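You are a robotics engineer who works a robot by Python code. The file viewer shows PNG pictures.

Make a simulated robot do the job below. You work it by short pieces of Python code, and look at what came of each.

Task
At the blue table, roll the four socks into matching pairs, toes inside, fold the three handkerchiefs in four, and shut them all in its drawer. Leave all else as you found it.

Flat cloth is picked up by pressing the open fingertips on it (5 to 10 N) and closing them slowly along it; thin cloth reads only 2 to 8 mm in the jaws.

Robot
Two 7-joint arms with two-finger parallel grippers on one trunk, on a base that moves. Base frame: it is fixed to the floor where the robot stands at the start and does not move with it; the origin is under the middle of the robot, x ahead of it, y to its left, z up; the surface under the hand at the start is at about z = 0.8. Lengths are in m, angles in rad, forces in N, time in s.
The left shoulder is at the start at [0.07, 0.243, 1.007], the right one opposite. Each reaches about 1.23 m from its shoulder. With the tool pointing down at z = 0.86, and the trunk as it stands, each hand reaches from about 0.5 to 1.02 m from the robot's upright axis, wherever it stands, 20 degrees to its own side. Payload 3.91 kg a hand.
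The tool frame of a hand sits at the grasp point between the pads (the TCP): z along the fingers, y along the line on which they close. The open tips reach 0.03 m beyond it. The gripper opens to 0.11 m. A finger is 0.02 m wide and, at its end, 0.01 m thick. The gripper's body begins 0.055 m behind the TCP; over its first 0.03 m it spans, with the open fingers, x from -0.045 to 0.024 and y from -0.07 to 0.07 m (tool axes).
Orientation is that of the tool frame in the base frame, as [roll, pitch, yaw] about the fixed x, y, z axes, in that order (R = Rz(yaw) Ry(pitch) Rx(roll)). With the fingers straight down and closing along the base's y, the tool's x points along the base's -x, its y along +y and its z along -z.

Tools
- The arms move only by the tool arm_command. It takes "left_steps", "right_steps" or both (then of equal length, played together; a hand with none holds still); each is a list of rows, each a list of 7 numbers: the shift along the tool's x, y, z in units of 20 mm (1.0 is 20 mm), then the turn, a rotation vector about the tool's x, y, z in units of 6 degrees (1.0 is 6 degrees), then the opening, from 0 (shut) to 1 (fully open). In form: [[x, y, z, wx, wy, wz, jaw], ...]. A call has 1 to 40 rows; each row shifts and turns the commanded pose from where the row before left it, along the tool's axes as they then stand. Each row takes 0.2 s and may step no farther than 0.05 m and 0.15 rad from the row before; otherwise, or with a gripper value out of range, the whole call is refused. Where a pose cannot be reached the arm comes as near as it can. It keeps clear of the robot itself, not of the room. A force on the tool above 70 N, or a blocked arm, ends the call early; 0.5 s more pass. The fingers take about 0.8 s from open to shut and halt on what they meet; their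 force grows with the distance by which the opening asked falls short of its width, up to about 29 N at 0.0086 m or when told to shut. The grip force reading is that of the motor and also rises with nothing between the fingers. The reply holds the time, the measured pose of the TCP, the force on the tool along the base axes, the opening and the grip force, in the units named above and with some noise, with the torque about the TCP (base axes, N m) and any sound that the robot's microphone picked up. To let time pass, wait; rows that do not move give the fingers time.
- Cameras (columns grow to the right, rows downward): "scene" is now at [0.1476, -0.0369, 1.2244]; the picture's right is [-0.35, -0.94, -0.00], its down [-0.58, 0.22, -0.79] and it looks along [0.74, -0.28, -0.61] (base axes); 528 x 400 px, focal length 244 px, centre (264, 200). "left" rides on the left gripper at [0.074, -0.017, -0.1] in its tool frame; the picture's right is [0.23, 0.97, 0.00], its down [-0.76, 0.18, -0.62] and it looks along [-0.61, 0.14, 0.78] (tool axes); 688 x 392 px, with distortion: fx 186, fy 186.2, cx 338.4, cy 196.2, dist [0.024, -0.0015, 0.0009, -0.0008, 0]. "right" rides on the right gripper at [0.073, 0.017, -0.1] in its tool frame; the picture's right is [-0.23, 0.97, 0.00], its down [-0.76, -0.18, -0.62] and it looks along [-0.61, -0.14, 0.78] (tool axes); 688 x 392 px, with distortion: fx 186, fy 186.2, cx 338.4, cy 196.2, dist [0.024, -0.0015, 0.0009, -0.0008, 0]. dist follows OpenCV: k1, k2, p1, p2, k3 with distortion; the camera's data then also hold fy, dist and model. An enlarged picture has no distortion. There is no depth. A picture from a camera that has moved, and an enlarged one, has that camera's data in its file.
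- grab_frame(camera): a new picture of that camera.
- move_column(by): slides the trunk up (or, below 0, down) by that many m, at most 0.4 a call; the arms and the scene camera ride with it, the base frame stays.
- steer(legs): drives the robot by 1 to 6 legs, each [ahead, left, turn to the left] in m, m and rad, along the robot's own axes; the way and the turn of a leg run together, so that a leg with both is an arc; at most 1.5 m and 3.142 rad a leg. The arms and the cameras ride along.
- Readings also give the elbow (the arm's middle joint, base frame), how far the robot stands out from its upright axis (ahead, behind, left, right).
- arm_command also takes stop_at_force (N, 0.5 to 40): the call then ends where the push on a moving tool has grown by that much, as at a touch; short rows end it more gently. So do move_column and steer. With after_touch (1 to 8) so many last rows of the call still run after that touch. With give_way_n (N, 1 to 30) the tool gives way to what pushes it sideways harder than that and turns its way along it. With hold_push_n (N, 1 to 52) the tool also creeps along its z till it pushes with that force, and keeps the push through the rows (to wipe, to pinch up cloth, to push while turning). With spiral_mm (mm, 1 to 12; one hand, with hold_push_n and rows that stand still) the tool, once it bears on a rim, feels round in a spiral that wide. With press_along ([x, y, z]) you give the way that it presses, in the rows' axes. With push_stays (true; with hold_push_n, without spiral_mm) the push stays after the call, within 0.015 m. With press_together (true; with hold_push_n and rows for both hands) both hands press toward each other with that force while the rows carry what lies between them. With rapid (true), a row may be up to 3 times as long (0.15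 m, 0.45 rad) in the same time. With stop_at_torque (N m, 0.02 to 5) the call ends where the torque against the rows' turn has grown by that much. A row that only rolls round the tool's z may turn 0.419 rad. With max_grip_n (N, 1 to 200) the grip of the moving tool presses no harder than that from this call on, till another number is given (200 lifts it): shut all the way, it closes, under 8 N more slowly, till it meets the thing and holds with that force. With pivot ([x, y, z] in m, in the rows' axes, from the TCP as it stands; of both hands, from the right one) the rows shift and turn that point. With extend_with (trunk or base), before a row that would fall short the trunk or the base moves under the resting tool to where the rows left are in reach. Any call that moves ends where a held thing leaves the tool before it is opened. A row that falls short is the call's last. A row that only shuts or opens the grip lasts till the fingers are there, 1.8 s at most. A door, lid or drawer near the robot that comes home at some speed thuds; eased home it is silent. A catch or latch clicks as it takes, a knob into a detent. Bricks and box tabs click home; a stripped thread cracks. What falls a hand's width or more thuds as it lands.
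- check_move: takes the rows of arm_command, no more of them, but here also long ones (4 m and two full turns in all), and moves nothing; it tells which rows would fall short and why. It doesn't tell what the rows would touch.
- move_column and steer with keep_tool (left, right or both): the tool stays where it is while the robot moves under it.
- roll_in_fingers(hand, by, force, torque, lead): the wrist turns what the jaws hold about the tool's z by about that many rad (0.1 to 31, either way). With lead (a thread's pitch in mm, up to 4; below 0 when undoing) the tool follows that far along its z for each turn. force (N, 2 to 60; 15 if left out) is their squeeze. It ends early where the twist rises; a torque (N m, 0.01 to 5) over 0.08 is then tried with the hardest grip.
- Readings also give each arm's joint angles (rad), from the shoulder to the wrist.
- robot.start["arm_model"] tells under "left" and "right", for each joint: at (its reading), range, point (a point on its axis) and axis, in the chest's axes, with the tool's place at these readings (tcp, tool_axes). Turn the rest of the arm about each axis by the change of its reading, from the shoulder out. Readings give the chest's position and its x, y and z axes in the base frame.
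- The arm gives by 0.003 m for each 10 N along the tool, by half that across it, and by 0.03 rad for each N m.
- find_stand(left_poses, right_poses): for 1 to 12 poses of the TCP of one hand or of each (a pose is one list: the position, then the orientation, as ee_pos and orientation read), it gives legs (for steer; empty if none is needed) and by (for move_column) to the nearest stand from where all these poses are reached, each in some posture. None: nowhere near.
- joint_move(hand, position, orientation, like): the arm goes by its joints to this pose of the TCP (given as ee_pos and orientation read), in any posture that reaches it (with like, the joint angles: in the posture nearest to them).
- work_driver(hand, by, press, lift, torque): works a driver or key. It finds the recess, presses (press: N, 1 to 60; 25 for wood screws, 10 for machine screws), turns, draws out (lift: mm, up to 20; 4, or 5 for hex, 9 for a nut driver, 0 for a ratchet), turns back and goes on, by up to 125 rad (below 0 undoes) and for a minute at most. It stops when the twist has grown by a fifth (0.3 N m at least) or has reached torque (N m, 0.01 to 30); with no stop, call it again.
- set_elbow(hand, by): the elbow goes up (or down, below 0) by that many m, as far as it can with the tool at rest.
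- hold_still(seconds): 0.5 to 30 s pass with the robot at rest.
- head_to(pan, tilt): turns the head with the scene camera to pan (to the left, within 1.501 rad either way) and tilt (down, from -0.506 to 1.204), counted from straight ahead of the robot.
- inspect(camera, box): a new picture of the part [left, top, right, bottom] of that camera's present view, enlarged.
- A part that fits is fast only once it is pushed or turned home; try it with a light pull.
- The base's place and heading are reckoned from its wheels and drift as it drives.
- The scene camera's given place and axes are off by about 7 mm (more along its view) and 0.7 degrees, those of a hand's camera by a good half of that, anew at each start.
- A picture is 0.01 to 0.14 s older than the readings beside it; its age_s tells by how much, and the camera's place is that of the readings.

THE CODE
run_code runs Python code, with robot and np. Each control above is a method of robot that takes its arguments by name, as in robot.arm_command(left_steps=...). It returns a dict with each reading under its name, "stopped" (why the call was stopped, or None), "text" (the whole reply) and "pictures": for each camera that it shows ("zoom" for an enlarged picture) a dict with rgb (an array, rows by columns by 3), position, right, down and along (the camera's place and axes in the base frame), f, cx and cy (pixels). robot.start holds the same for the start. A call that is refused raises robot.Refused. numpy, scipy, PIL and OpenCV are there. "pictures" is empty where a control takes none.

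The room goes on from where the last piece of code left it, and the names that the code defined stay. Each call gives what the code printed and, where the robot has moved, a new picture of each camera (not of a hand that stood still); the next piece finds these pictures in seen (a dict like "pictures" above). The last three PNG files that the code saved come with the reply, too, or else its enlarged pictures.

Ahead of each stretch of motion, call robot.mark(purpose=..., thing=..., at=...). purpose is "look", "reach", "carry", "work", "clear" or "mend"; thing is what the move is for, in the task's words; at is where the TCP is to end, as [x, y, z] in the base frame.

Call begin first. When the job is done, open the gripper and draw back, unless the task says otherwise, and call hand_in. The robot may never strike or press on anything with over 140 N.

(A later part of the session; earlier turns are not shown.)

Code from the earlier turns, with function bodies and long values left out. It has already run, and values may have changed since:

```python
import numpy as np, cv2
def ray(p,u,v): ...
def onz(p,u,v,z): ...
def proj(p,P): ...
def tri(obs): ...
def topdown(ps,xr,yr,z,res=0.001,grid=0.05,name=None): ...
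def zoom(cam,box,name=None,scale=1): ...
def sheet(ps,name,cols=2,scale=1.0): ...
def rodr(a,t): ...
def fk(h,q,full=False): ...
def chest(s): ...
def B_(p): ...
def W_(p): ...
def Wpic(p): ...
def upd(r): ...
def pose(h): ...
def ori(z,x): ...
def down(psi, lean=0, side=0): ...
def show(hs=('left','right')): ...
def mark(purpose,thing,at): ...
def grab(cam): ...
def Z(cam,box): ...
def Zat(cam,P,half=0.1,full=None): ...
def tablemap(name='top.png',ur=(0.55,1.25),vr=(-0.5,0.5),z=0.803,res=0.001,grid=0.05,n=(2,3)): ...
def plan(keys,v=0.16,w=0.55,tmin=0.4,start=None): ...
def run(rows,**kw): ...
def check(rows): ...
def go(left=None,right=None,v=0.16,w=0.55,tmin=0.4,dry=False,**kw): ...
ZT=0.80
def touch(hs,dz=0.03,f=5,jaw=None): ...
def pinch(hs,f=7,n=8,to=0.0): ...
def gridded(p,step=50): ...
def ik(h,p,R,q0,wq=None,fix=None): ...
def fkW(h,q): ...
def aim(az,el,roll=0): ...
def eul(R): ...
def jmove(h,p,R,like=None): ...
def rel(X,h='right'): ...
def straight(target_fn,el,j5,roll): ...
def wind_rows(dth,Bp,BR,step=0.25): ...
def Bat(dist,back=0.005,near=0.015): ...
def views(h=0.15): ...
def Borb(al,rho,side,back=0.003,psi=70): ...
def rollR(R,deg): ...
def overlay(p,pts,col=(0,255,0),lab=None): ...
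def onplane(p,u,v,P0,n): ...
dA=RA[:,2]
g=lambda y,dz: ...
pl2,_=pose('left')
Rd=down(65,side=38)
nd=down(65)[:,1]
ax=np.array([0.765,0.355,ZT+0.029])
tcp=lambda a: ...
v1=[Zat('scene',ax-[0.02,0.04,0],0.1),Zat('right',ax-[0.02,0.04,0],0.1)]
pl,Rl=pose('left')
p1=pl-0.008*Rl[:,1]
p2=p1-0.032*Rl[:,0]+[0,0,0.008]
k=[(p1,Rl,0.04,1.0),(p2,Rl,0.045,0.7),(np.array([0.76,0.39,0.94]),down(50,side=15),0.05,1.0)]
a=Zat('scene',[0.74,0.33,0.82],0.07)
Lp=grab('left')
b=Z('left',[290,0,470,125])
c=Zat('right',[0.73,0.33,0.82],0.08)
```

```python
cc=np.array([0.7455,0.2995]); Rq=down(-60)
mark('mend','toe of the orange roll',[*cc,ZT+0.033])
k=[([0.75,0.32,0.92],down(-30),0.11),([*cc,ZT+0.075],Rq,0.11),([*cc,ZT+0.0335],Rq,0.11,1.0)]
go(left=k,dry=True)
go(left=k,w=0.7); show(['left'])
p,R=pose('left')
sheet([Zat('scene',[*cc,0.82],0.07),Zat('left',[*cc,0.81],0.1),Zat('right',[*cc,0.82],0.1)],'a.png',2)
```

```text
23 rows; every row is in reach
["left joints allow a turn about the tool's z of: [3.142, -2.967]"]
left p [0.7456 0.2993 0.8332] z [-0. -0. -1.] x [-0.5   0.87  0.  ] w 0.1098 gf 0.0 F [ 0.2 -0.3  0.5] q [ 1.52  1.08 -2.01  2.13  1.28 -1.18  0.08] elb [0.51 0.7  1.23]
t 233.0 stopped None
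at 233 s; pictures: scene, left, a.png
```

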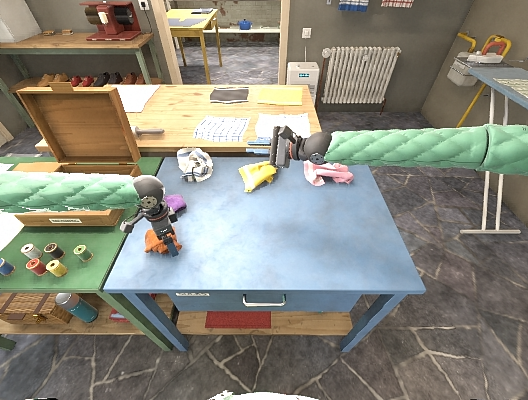

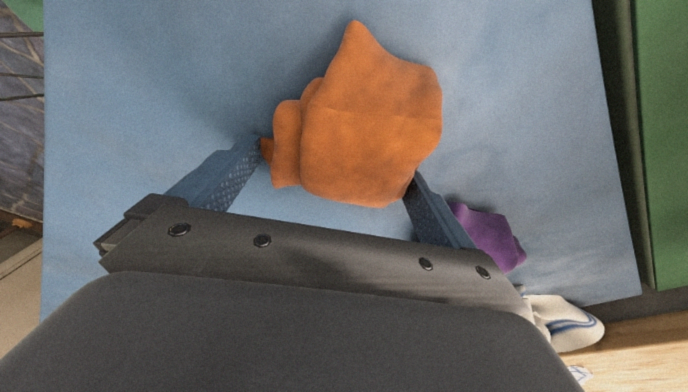

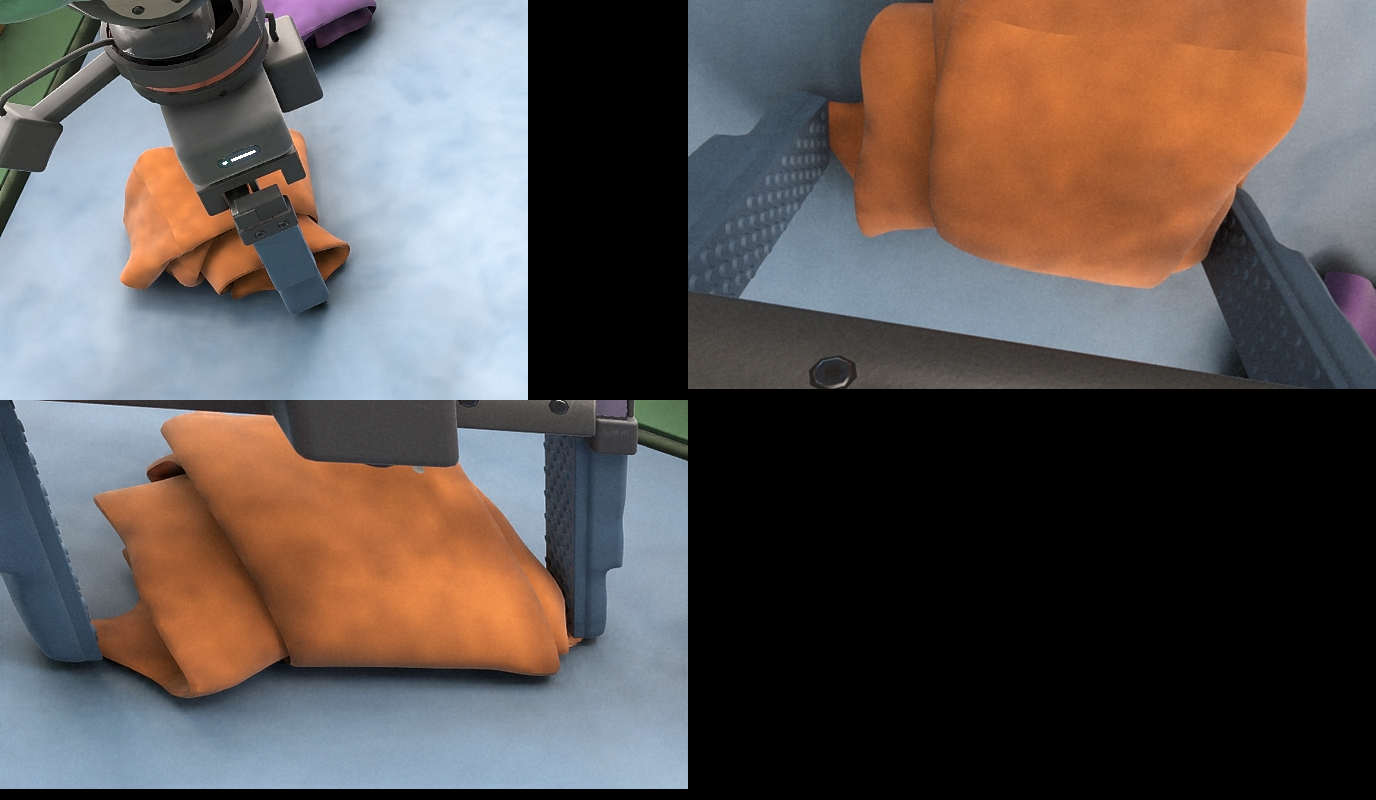

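```python
go(left=[([*cc,ZT+0.0318],Rq,0.108,0.4),([*cc,ZT+0.0318],Rq,0.052,2.0),(None,None,0.052,0.4)]); show(['left'])
sheet([Zat('scene',[*cc,0.82],0.07),Zat('left',[*cc,0.81],0.13),Zat('right',[*cc,0.82],0.1)],'a.png',2)
```

```text
["left joints allow a turn about the tool's z of: [3.142, -2.967]"]
left p [0.7458 0.2995 0.8321] z [ 0.01  0.   -1.  ] x [-0.5   0.87  0.  ] w 0.0518 gf 0.7 F [0.3 0.2 2. ] q [ 1.52  1.08 -2.01  2.13  1.26 -1.18  0.09] elb [0.51 0.7  1.23]
t 238.2 stopped None
at 239 s; pictures: scene, left, a.png
```

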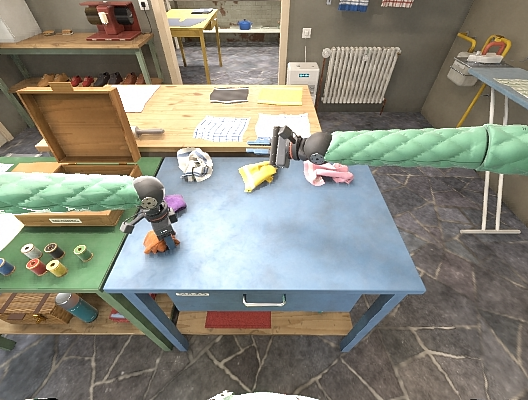

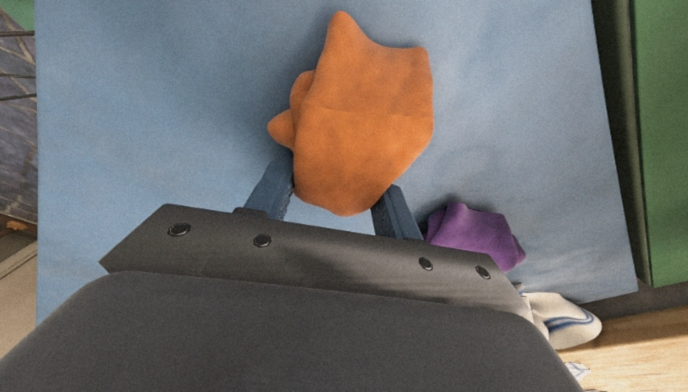

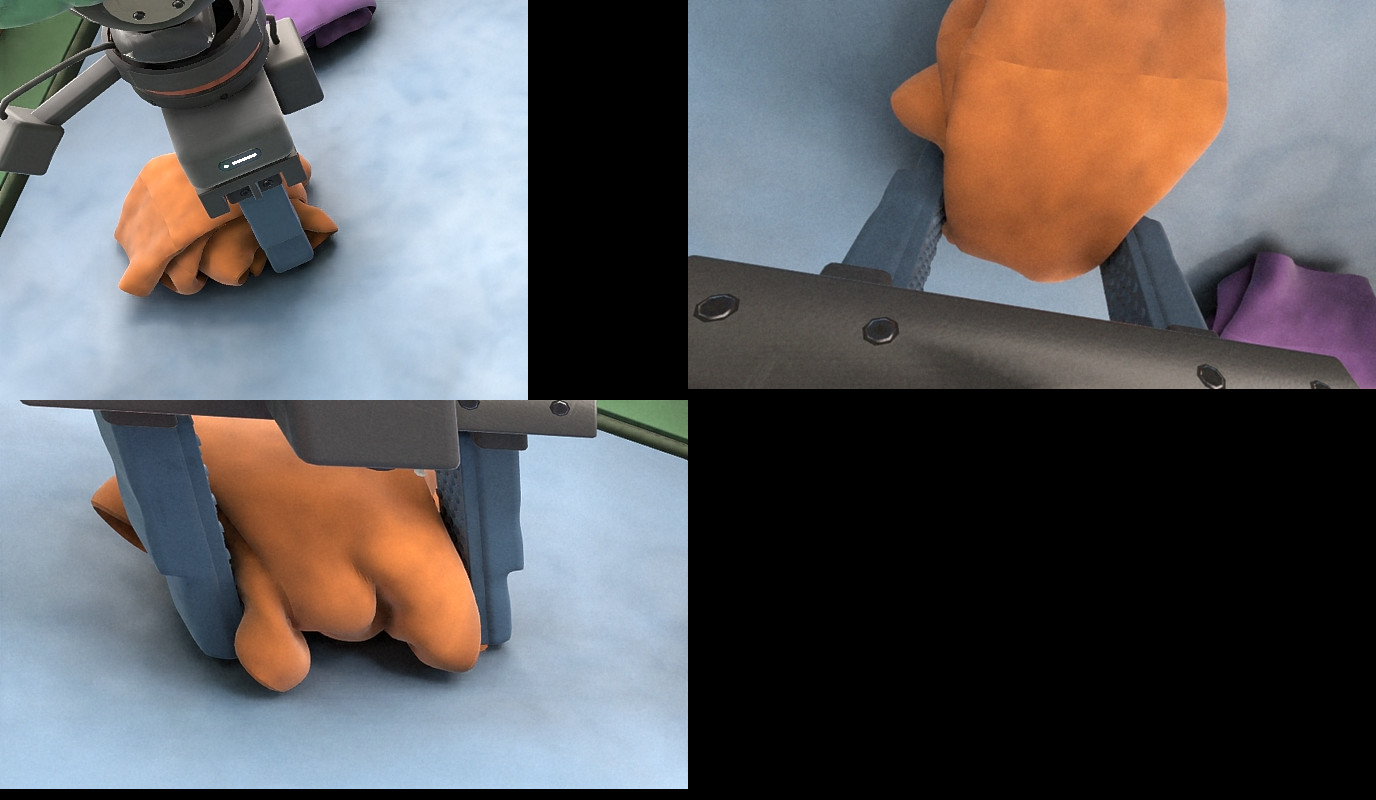

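```python
mark('clear','orange roll',[*cc,0.92])
go(left=[([*cc,ZT+0.038],Rq,0.06,0.5),([*cc,ZT+0.042],Rq,0.11,1.4),([*cc,0.92],Rq,0.11,1.0)]); show(['left'])
sheet([Zat('scene',[*cc,0.82],0.07),Zat('left',[*cc,0.81],0.1),Zat('right',[*cc,0.82],0.1)],'a.png',2)
```

```text
["left joints allow a turn about the tool's z of: [2.967, -2.967]"]
left p [0.7452 0.3009 0.9196] z [-0. -0. -1.] x [-0.5   0.87 -0.  ] w 0.1099 gf 0.1 F [-0.1 -0.1 -0.2] q [ 1.62  1.13 -1.95  2.2   1.39 -1.29  0.05] elb [0.49 0.71 1.26]
t 242.3 stopped None
at 242 s; pictures: scene, left, a.png
```

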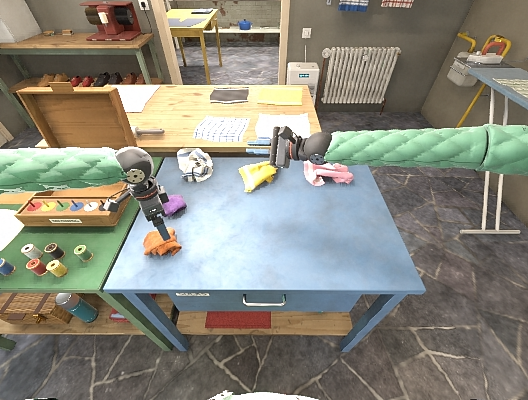

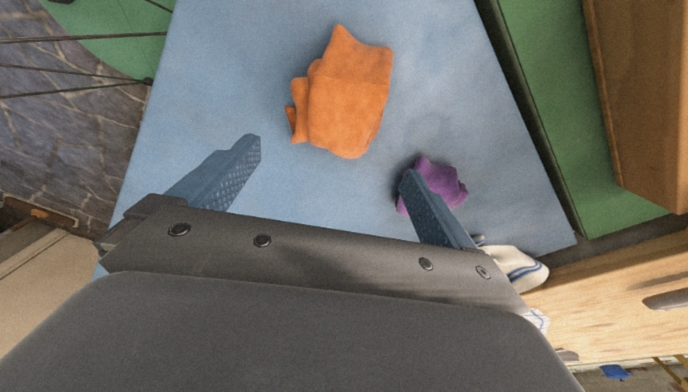

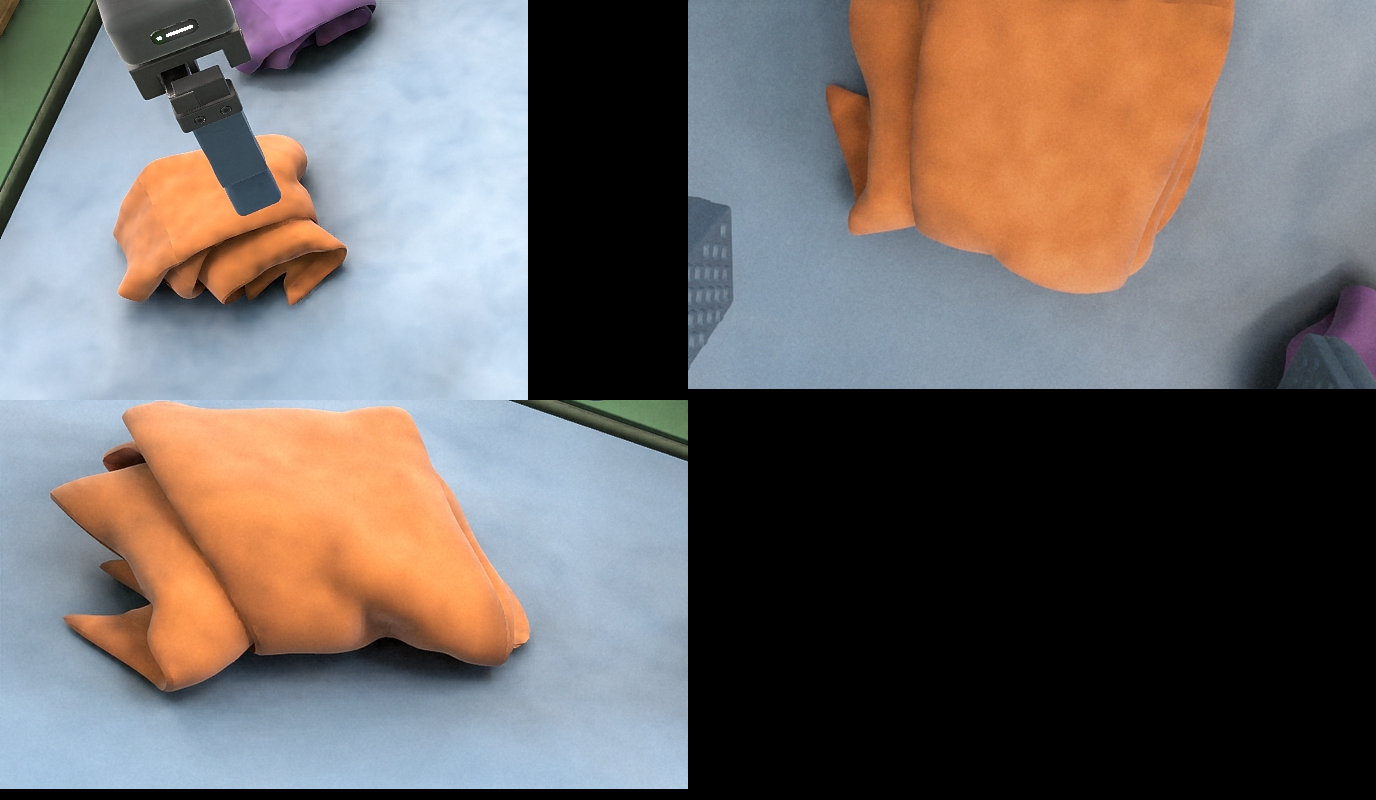

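```python
Lp=grab('left'); b=Z('left',[240,10,440,170]); a=Zat('scene',[0.74,0.33,0.82],0.07)
_=topdown([Lp,b],(0.64,0.86),(0.2,0.44),0.812,res=0.0004,grid=0.02,name='tl.png')
_=topdown([a],(0.64,0.86),(0.2,0.44),0.812,res=0.0004,grid=0.02,name='top.png')
Rp=aim(35,-22,180); pp=np.array([0.78,-0.48,1.12])
qp,e=ik('right',pp,Rp,[0.8,1.6,-1.0,2.2,-2.6,0.3,-2.1]); print(np.round(qp,2),e)
mark('clear','orange roll',pp)
jmove('right',pp,Rp,qp); show()
```

```text
[ 0.28  1.86 -0.61  2.22 -2.71 -0.1  -2.  ] 3.119200037089003e-05
[]
left p [0.7451 0.2984 0.9198] z [-0. -0. -1.] x [-0.5   0.87 -0.  ] w 0.1099 gf 0.1 F [0.2 0.1 0. ] q [ 1.62  1.12 -1.95  2.19  1.39 -1.29  0.05] elb [0.49 0.71 1.26]
right p [ 0.7806 -0.479   1.1197] z [ 0.76  0.53 -0.37] x [-0.31 -0.21 -0.93] w 0.0125 gf 0.0 F [-0.6 -0.8  0.3] q [ 0.25  1.85 -0.58  2.22 -2.76 -0.09 -1.96] elb [ 0.21 -0.77  1.39]
t 249.2 stopped None
at 249 s; pictures: scene, right, tl.png, top.png
```

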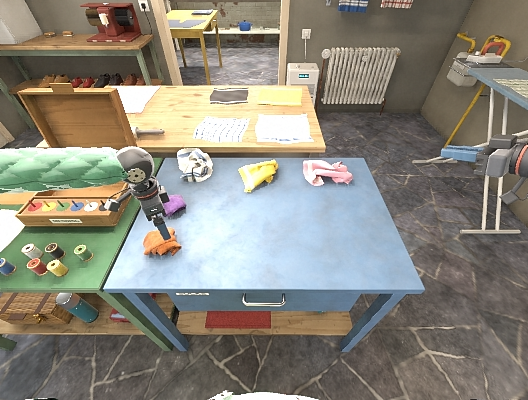

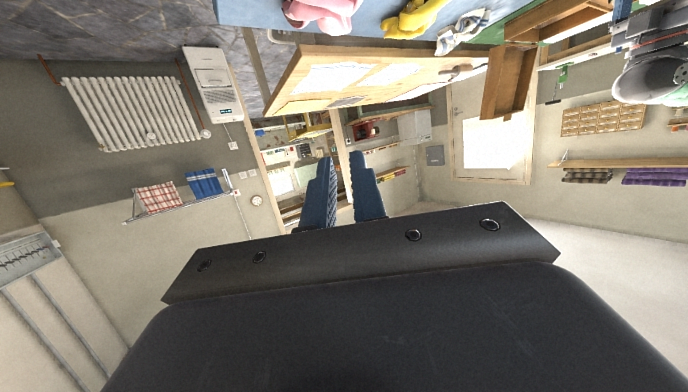

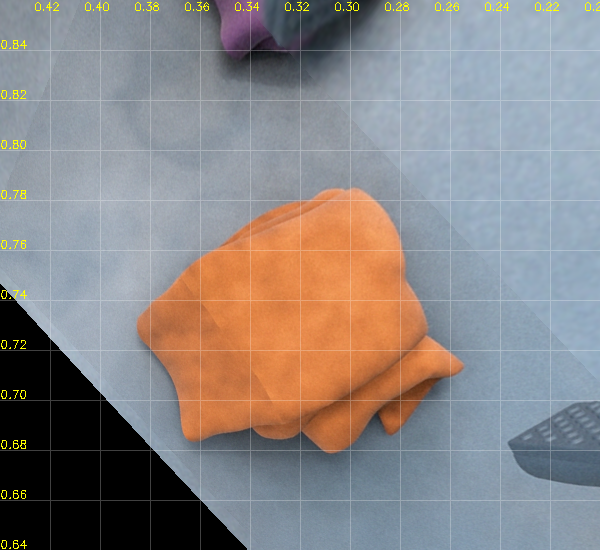

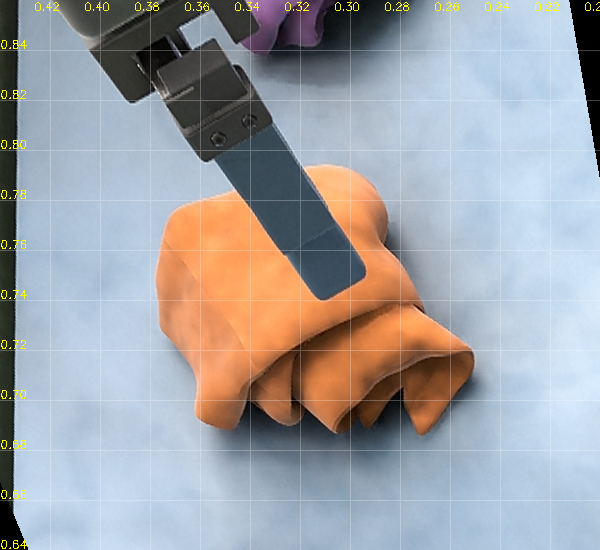

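```python
c1=np.array([0.7188,0.3506]); Rq=down(27,side=3)
mark('mend','cuff of the outer orange sock',[*c1,ZT+0.033])
k=[([0.722,0.345,0.885],down(15),0.036),([*c1,ZT+0.05],Rq,0.033,0.8)]
go(left=k,right=[(None,None,0.11),(None,None,0.11)],w=0.7)
touch(['left'],0.024,4); show(['left'])
p,R=pose('left'); v1=[Zat('scene',[*c1,0.82],0.07),Zat('left',p+[0,0,-0.03],0.08)]
pinch(['left'],8,6); show(['left'])
sheet(v1+[Zat('scene',[*c1,0.82],0.07),Zat('left',p+[0,0,-0.03],0.08)],'a.png',2)
```

```text
["left joints allow a turn about the tool's z of: [4.538, -1.571]", "right joints allow a turn about the tool's z of: [5.76, -1.047]"]
["left joints allow a turn about the tool's z of: [4.538, -1.571]", "stopped in row 3 (left hand): the force on the tool changed by as much as was asked; the commanded pose now lies on the row's line, as far along as the tool got"]
left p [0.7187 0.3521 0.8454] z [ 0.02 -0.05 -1.  ] x [-0.89 -0.45  0.  ] w 0.033 gf 0.5 F [-0.2 -0.5  4.1] q [ 1.47  1.23 -1.94  2.17  1.27 -1.16  1.48] elb [0.43 0.74 1.22]
t 255.3 stopped stopped in row 3 (left hand): the force on the tool changed by as much as was asked; the commanded pose now lies on the row's line, as far along as the tool got
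["left joints allow a turn about the tool's z of: [4.538, -1.571]"]
left p [0.7193 0.3515 0.8436] z [ 0.03 -0.05 -1.  ] x [-0.89 -0.45 -0.  ] w 0.0078 gf 7.4 F [ 0.5 -0.3  7.8] q [ 1.46  1.23 -1.94  2.17  1.26 -1.15  1.48] elb [0.43 0.74 1.22]
t 262.2 stopped None
at 263 s; pictures: scene, right, left, a.png
```

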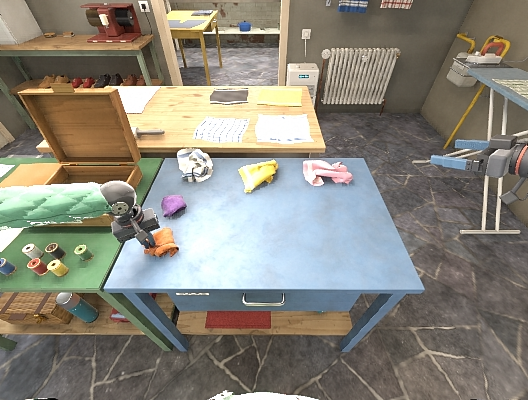

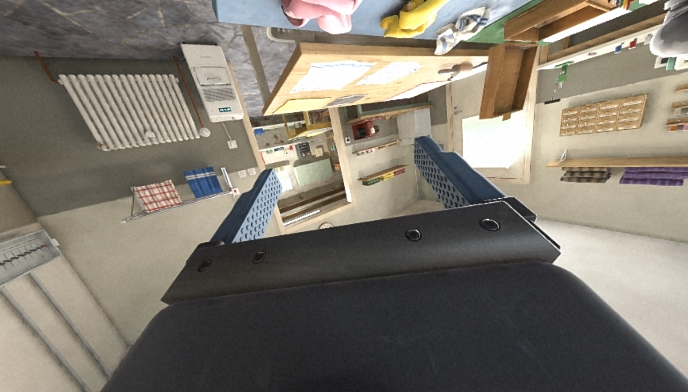

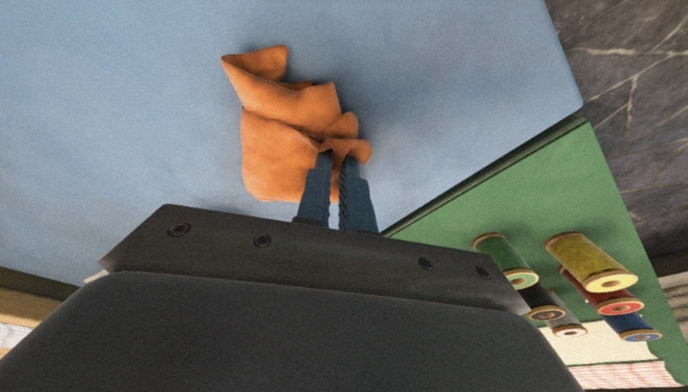

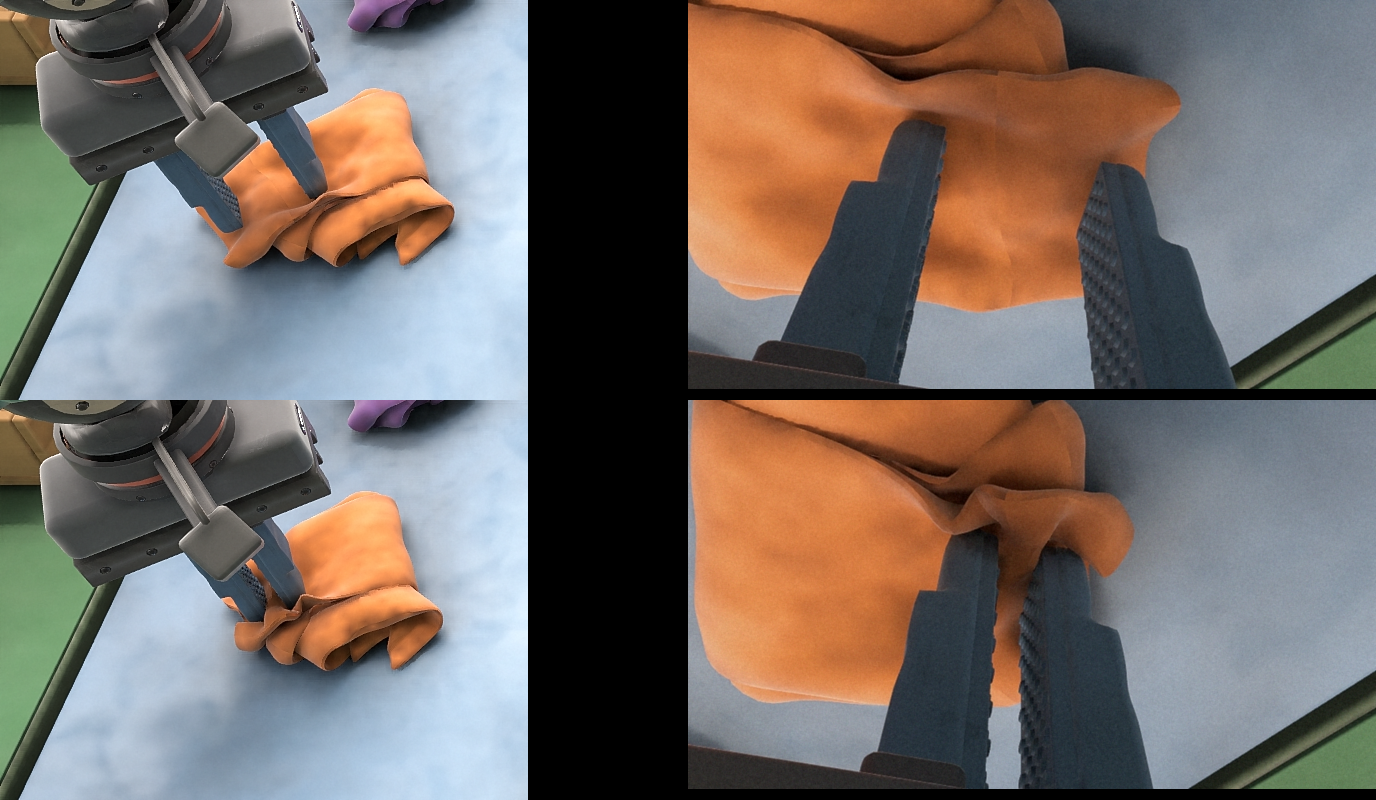

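```python
mark('mend','outer orange sock',[0.74,0.30,0.93])
go(left=[([0.735,0.32,0.92],down(24),0.0,1.4)]); show(['left'])
p,R=pose('left')
sheet([Zat('scene',p-[0,0,0.06],0.12),Zat('left',p+[0,0,-0.05],0.1)],'a.png',2)
```

```text
["left joints allow a turn about the tool's z of: [4.363, -1.571]"]
left p [0.7345 0.3201 0.917 ] z [ 0. -0. -1.] x [-0.91 -0.41 -0.  ] w 0.0074 gf 6.1 F [ 0.3 -0.1 -0.1] q [ 1.56  1.18 -1.88  2.21  1.36 -1.31  1.48] elb [0.46 0.72 1.24]
t 265.3 stopped None
at 266 s; pictures: scene, left, a.png
```

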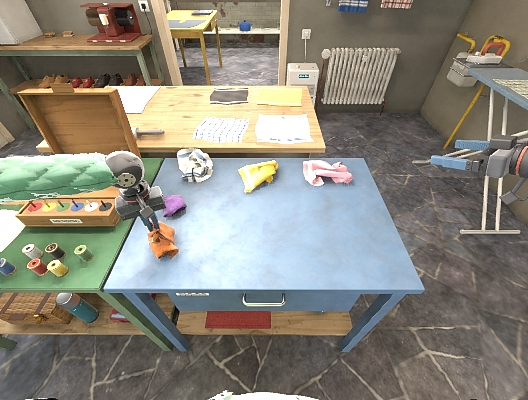

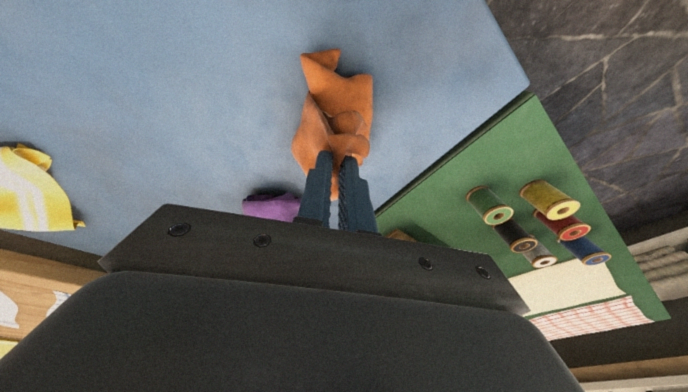

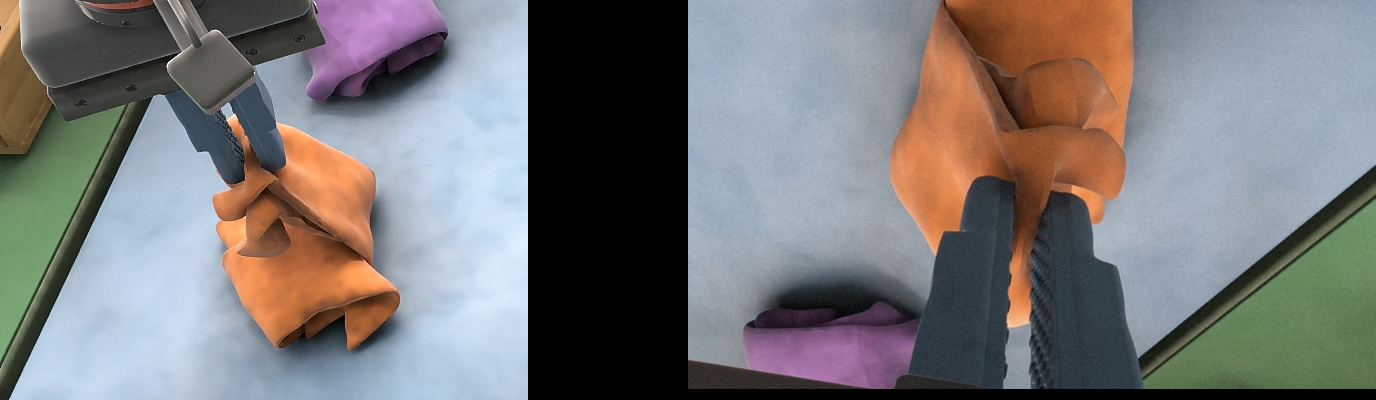

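```python
mark('mend','orange socks',[0.82,0.1,1.2])
k=[([0.76,0.25,1.03],down(25),0.0),([0.82,0.10,1.19],down(35,lean=10),0.0)]
go(left=k,v=0.12); show(['left'])
p,R=pose('left')
sheet([Zat('scene',p-[0,0,0.17],0.24),Zat('left',p+[0,0,-0.15],0.15),Zat('left',p+[0,0,-0.03],0.05)],'a.png',2)
```

```text
["left joints allow a turn about the tool's z of: [4.887, -1.047]"]
left p [0.8203 0.0998 1.1897] z [ 0.14  0.1  -0.98] x [-0.81 -0.56 -0.17] w 0.007 gf 5.6 F [ 0.3 -0.2 -0.3] q [ 1.87  0.71 -1.68  2.07  1.65 -1.61  1.95] elb [0.64 0.56 1.38]
t 269.5 stopped None
at 271 s; pictures: scene, left, a.png
```

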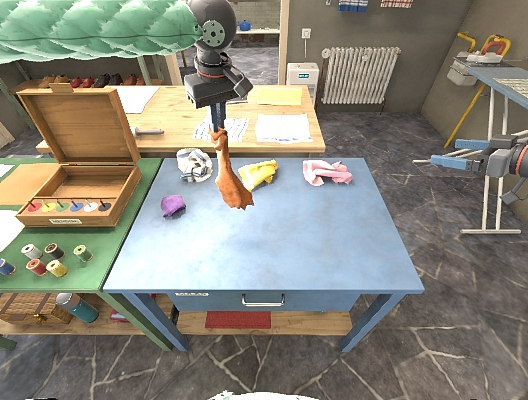

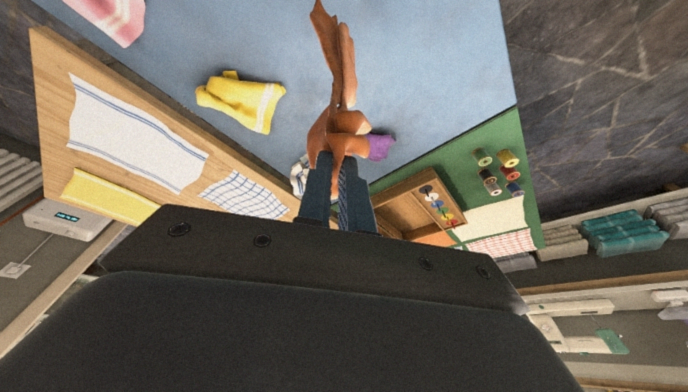

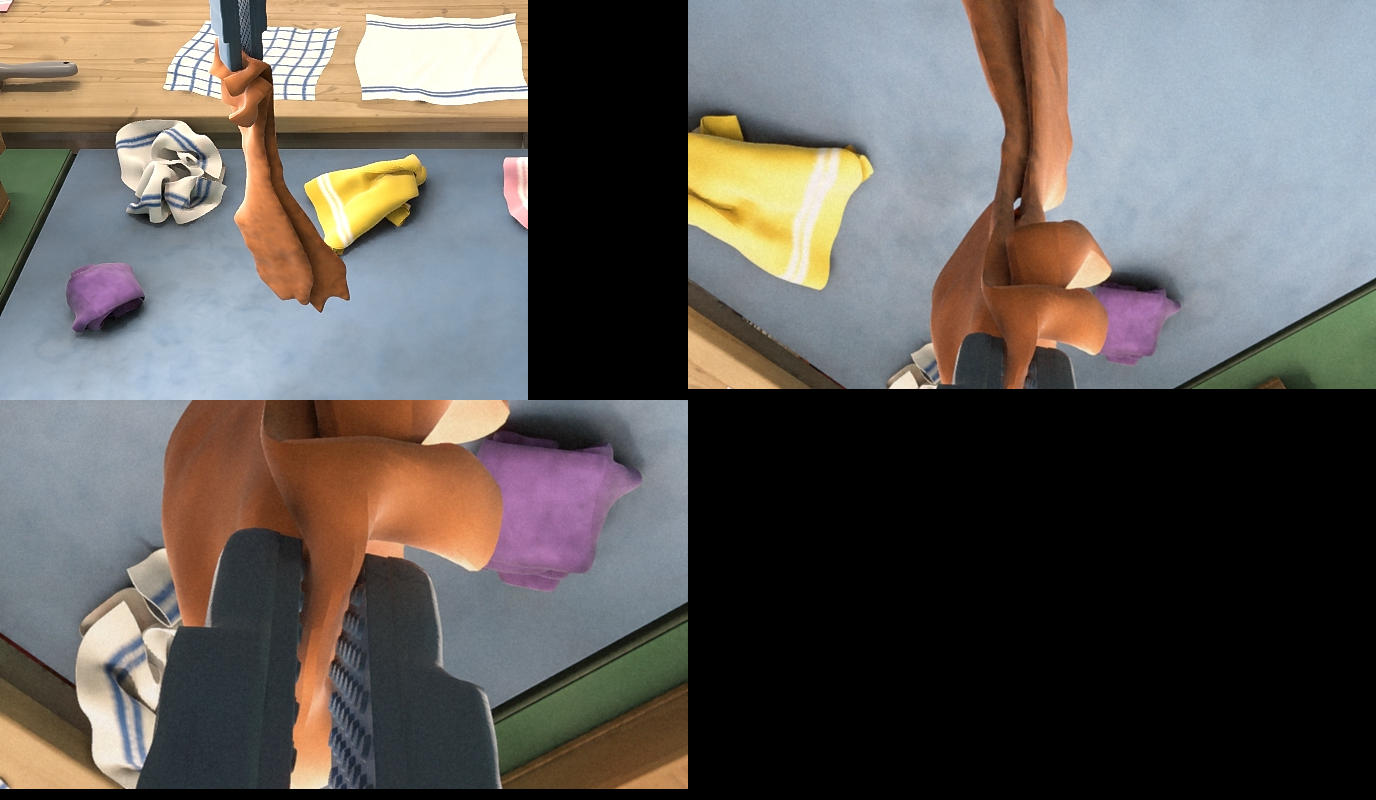

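```python
mark('carry','orange socks',[0.93,0.07,1.29])
k=[([0.93,0.07,1.29],down(66,lean=20),0.0)]
go(left=k,dry=True)
go(left=k,v=0.08,w=0.3); show(['left'])
p,R=pose('left')
a=Z('scene',[185,60,335,174]); b=Zat('left',p+[0,-0.03,-0.2],0.2); c=Zat('right',p+[0,-0.04,-0.22],0.2)
sheet([a,b,c],'a.png',2)
```

```text
6 rows; every row is in reach
["left joints allow a turn about the tool's z of: [5.236, -0.698]"]
left p [0.9295 0.0703 1.2905] z [ 0.14  0.31 -0.94] x [-0.38 -0.86 -0.34] w 0.0066 gf 4.1 F [-0.1 -0.1  0.2] q [ 2.04  0.5  -1.78  1.71  1.72 -1.77  2.3 ] elb [0.66 0.46 1.48]
t 273.7 stopped None
at 274 s; pictures: scene, left, a.png
```

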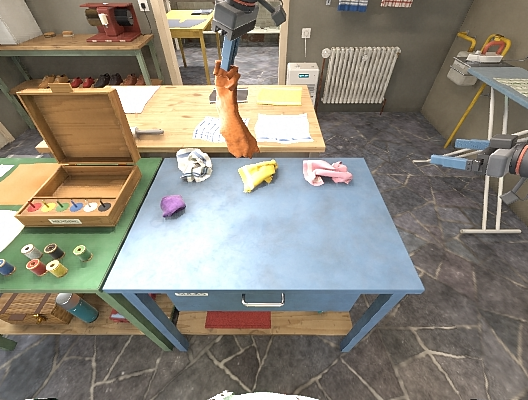

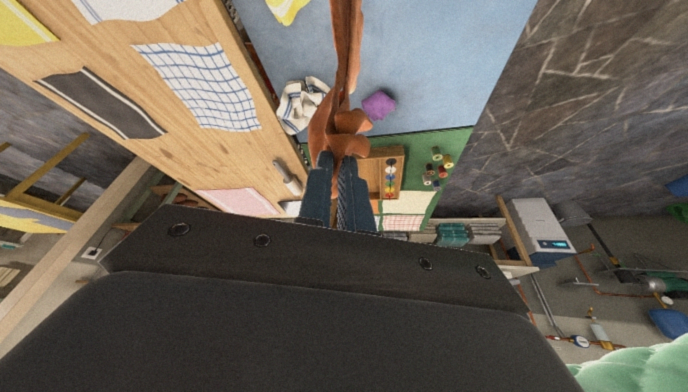

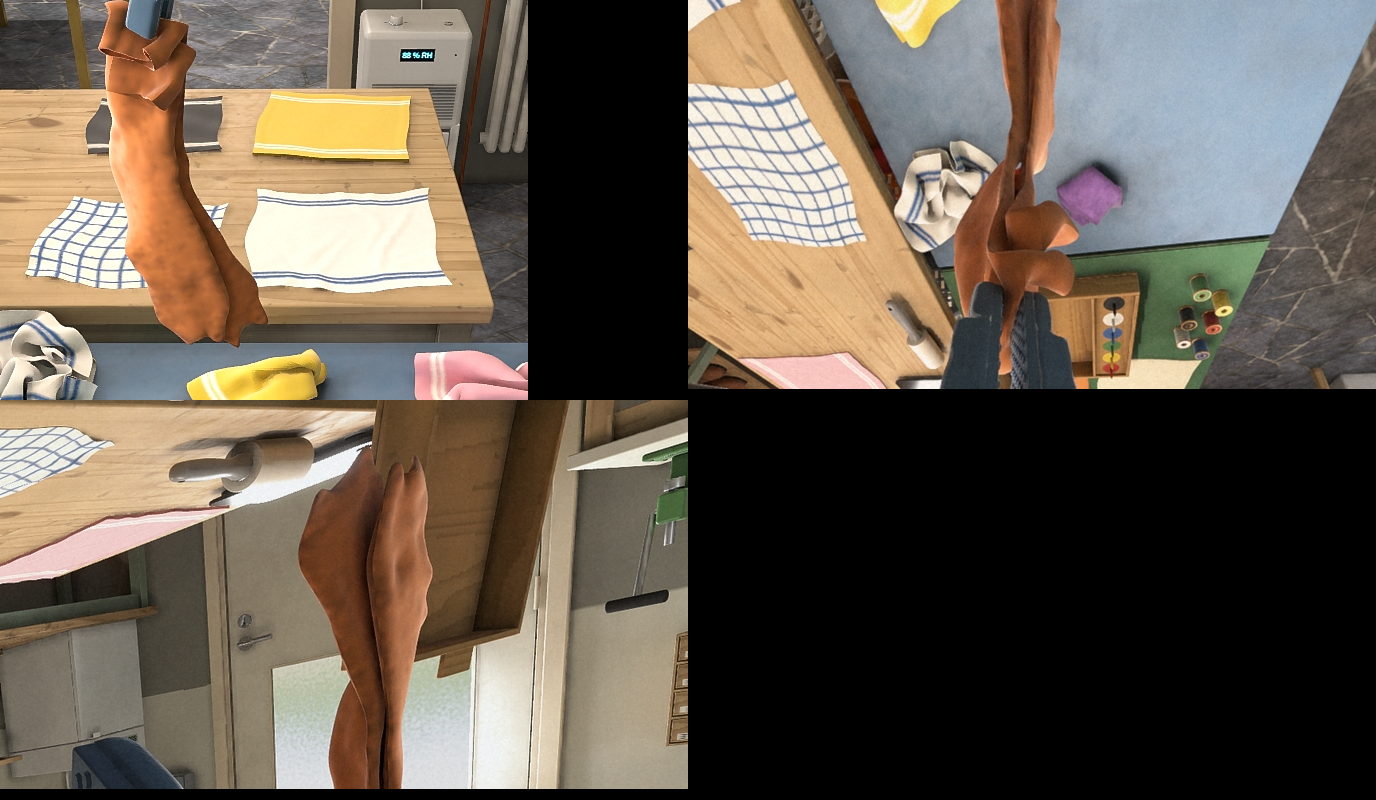

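```python
a=Z('scene',[198,98,286,165]); c=Zat('right',[0.92,0.03,1.04],0.12)
sheet([a,c],'a.png',2)
```

```text
at 274 s; pictures: a.png
```

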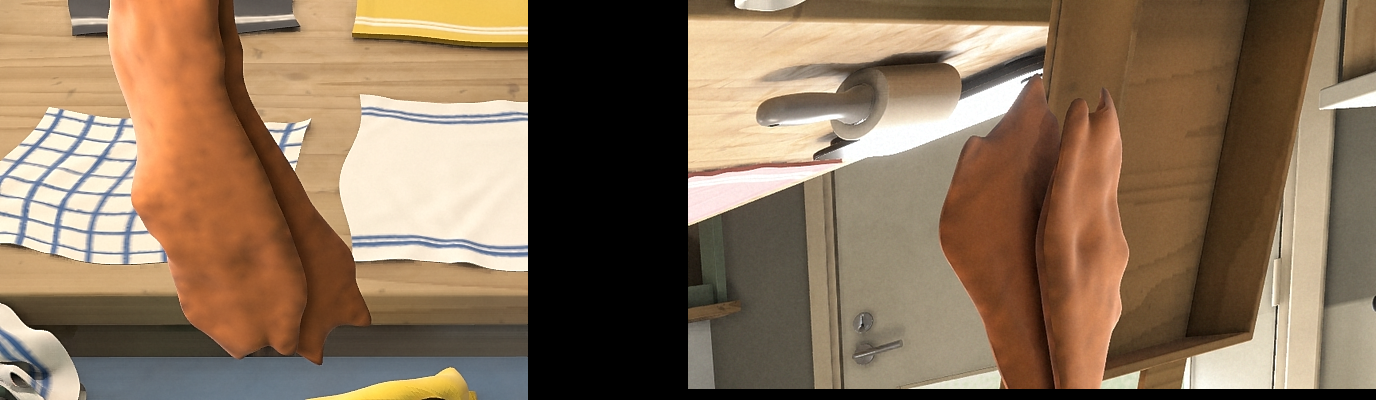

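```python
T={}
for nm,o in dict(o1a=[(a,370,323),(c,970-688,138)],o1b=[(a,320,363),(c,1037-688,75)],o2in=[(a,290,355),(c,1080-688,100)],o2out=[(a,236,358),(c,1104-688,88)],o2heel=[(a,133,200),(c,1127-688,258)]).items():
    X,e=tri(o); T[nm]=X; print(nm,np.round(X,4),np.round(e,4))
n_=np.array([-np.sin(np.radians(70)),np.cos(np.radians(70)),0])
for nm,(u,v),P0 in (('o2 inner low',(306,285),T['o2in']),('o2 inner high',(228,90),T['o2in']),('o2 outer low',(185,315),T['o2in']),('o2 outer hi',(135,150),T['o2in']),('o1 inner low',(353,260),T['o1a']),('o1 inner high',(245,80),T['o1a'])):
    print(nm,np.round(onplane(a,u,v,P0,n_),3))
```

```text
o1a [0.9311 0.0029 1.0152] [0.0009 0.0009]
o1b [0.9202 0.0294 0.9981] [0.0006 0.0006]
o2in [0.912  0.0441 1.0099] [0.0002 0.0002]
o2out [0.916  0.0727 1.005 ] [0.0004 0.0004]
o2heel [0.9317 0.12   1.077 ] [0.0102 0.0102]
o2 inner low [0.908 0.034 1.055]
o2 inner high [0.919 0.065 1.151]
o2 outer low [0.932 0.099 1.021]
o2 outer hi [0.937 0.114 1.112]
o1 inner low [0.934 0.011 1.053]
o1 inner high [0.952 0.06  1.14 ]
at 274 s; pictures: none, as the robot has not moved
```

```python
Rg=aim(66,-22,180); d=Rg[:,2]; C0=np.array([0.929,0.061,1.044])
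pp=C0-0.13*d
qpre,e=ik('right',pp,Rg,[1.7,0.8,-2.0,2.1,-2.6,0.1,-2.1],wq=[.001,.001,.001,.001,.01,.001,.001]); print(np.round(qpre,2),e)
mark('reach','toes of the orange socks',C0)
jmove('right',pp,Rg,qpre); show()
a=Z('scene',[198,98,286,165]); c=Zat('right',C0,0.13)
pr,Rr=pose('right'); pts=[C0+d*k for k in(-0.078,-0.023,0.007)]
sheet([overlay(a,pts),overlay(c,pts)],'a.png',2)
```

```text
[ 1.84  0.83 -2.08  2.08 -2.6   0.05 -2.1 ] 5.382374223497541e-07
[]
left p [0.9296 0.0701 1.2906] z [ 0.14  0.31 -0.94] x [-0.38 -0.86 -0.34] w 0.0066 gf 4.6 F [-0.2 -0.4  0.3] q [ 2.05  0.49 -1.78  1.71  1.72 -1.77  2.3 ] elb [0.66 0.46 1.48]
right p [ 0.8797 -0.0495  1.0924] z [ 0.38  0.85 -0.37] x [-0.16 -0.34 -0.93] w 0.1078 gf 0.0 F [-0.7 -1.   0.2] q [ 1.85  0.84 -2.09  2.09 -2.71  0.05 -1.98] elb [ 0.59 -0.63  1.35]
t 280.8 stopped None
at 281 s; pictures: scene, right, a.png
```

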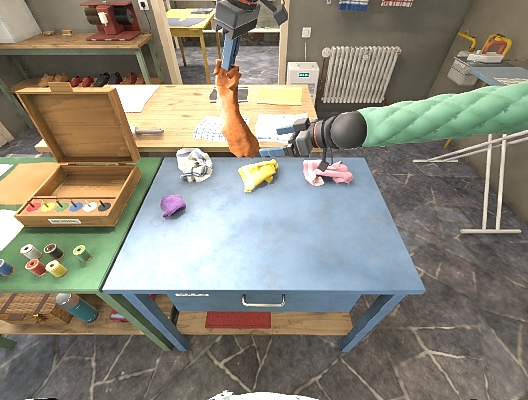

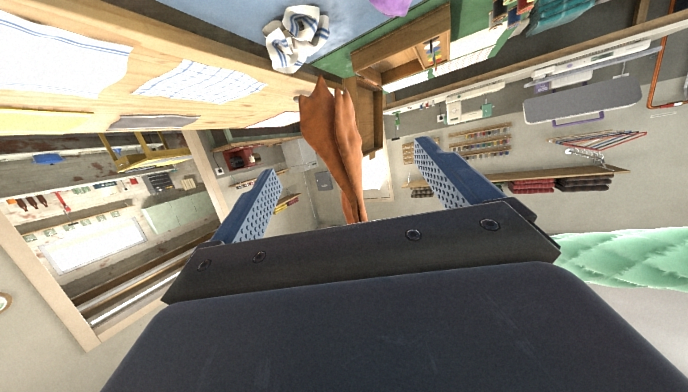

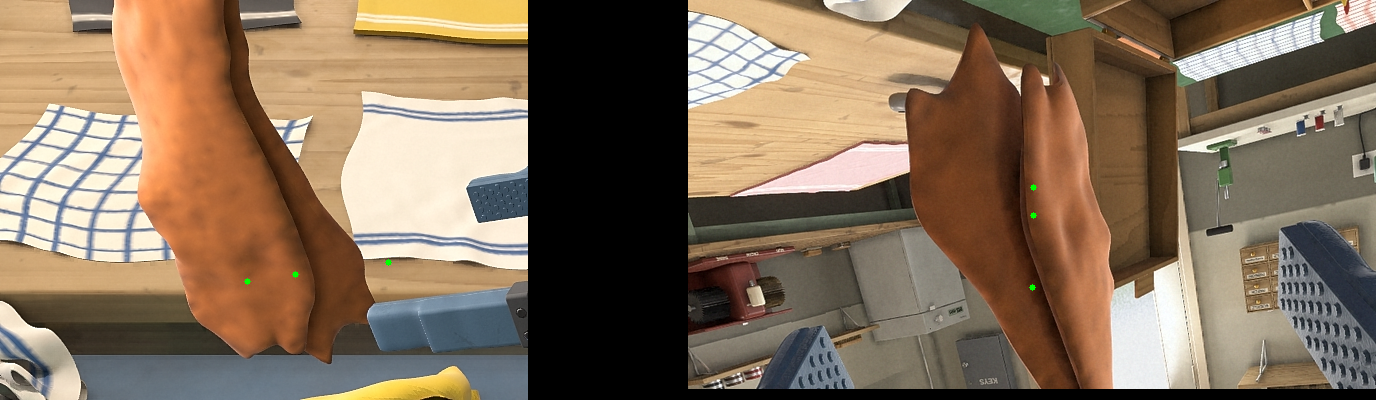

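```python
pg=C0-0.02*d-0.002*Rg[:,1]
go(right=[(pg,Rg,0.09,1.2),(pg,Rg,0.0,1.4),(pg,Rg,0.0,0.4)]); show()
a=Zat('scene',pg+[0,0.02,0.1],0.19); b=Zat('left',pg,0.14); c=Zat('right',pg+d*0.02,0.1)
sheet([a,b,c],'a.png',2)
```

```text
["right joints allow a turn about the tool's z of: [6.283, -1.047]"]
left p [0.9295 0.0705 1.2906] z [ 0.14  0.31 -0.94] x [-0.38 -0.86 -0.34] w 0.0066 gf 4.2 F [-0.1 -0.3  0.2] q [ 2.05  0.49 -1.78  1.71  1.72 -1.77  2.3 ] elb [0.66 0.46 1.48]
right p [0.9232 0.0439 1.0522] z [ 0.38  0.85 -0.37] x [-0.15 -0.34 -0.93] w 0.004 gf 28.7 F [-0.4 -0.9  0.1] q [ 1.63  0.68 -1.9   1.94 -2.49  0.14 -2.26] elb [ 0.66 -0.56  1.27]
t 284.9 stopped None
at 285 s; pictures: scene, right, a.png
```

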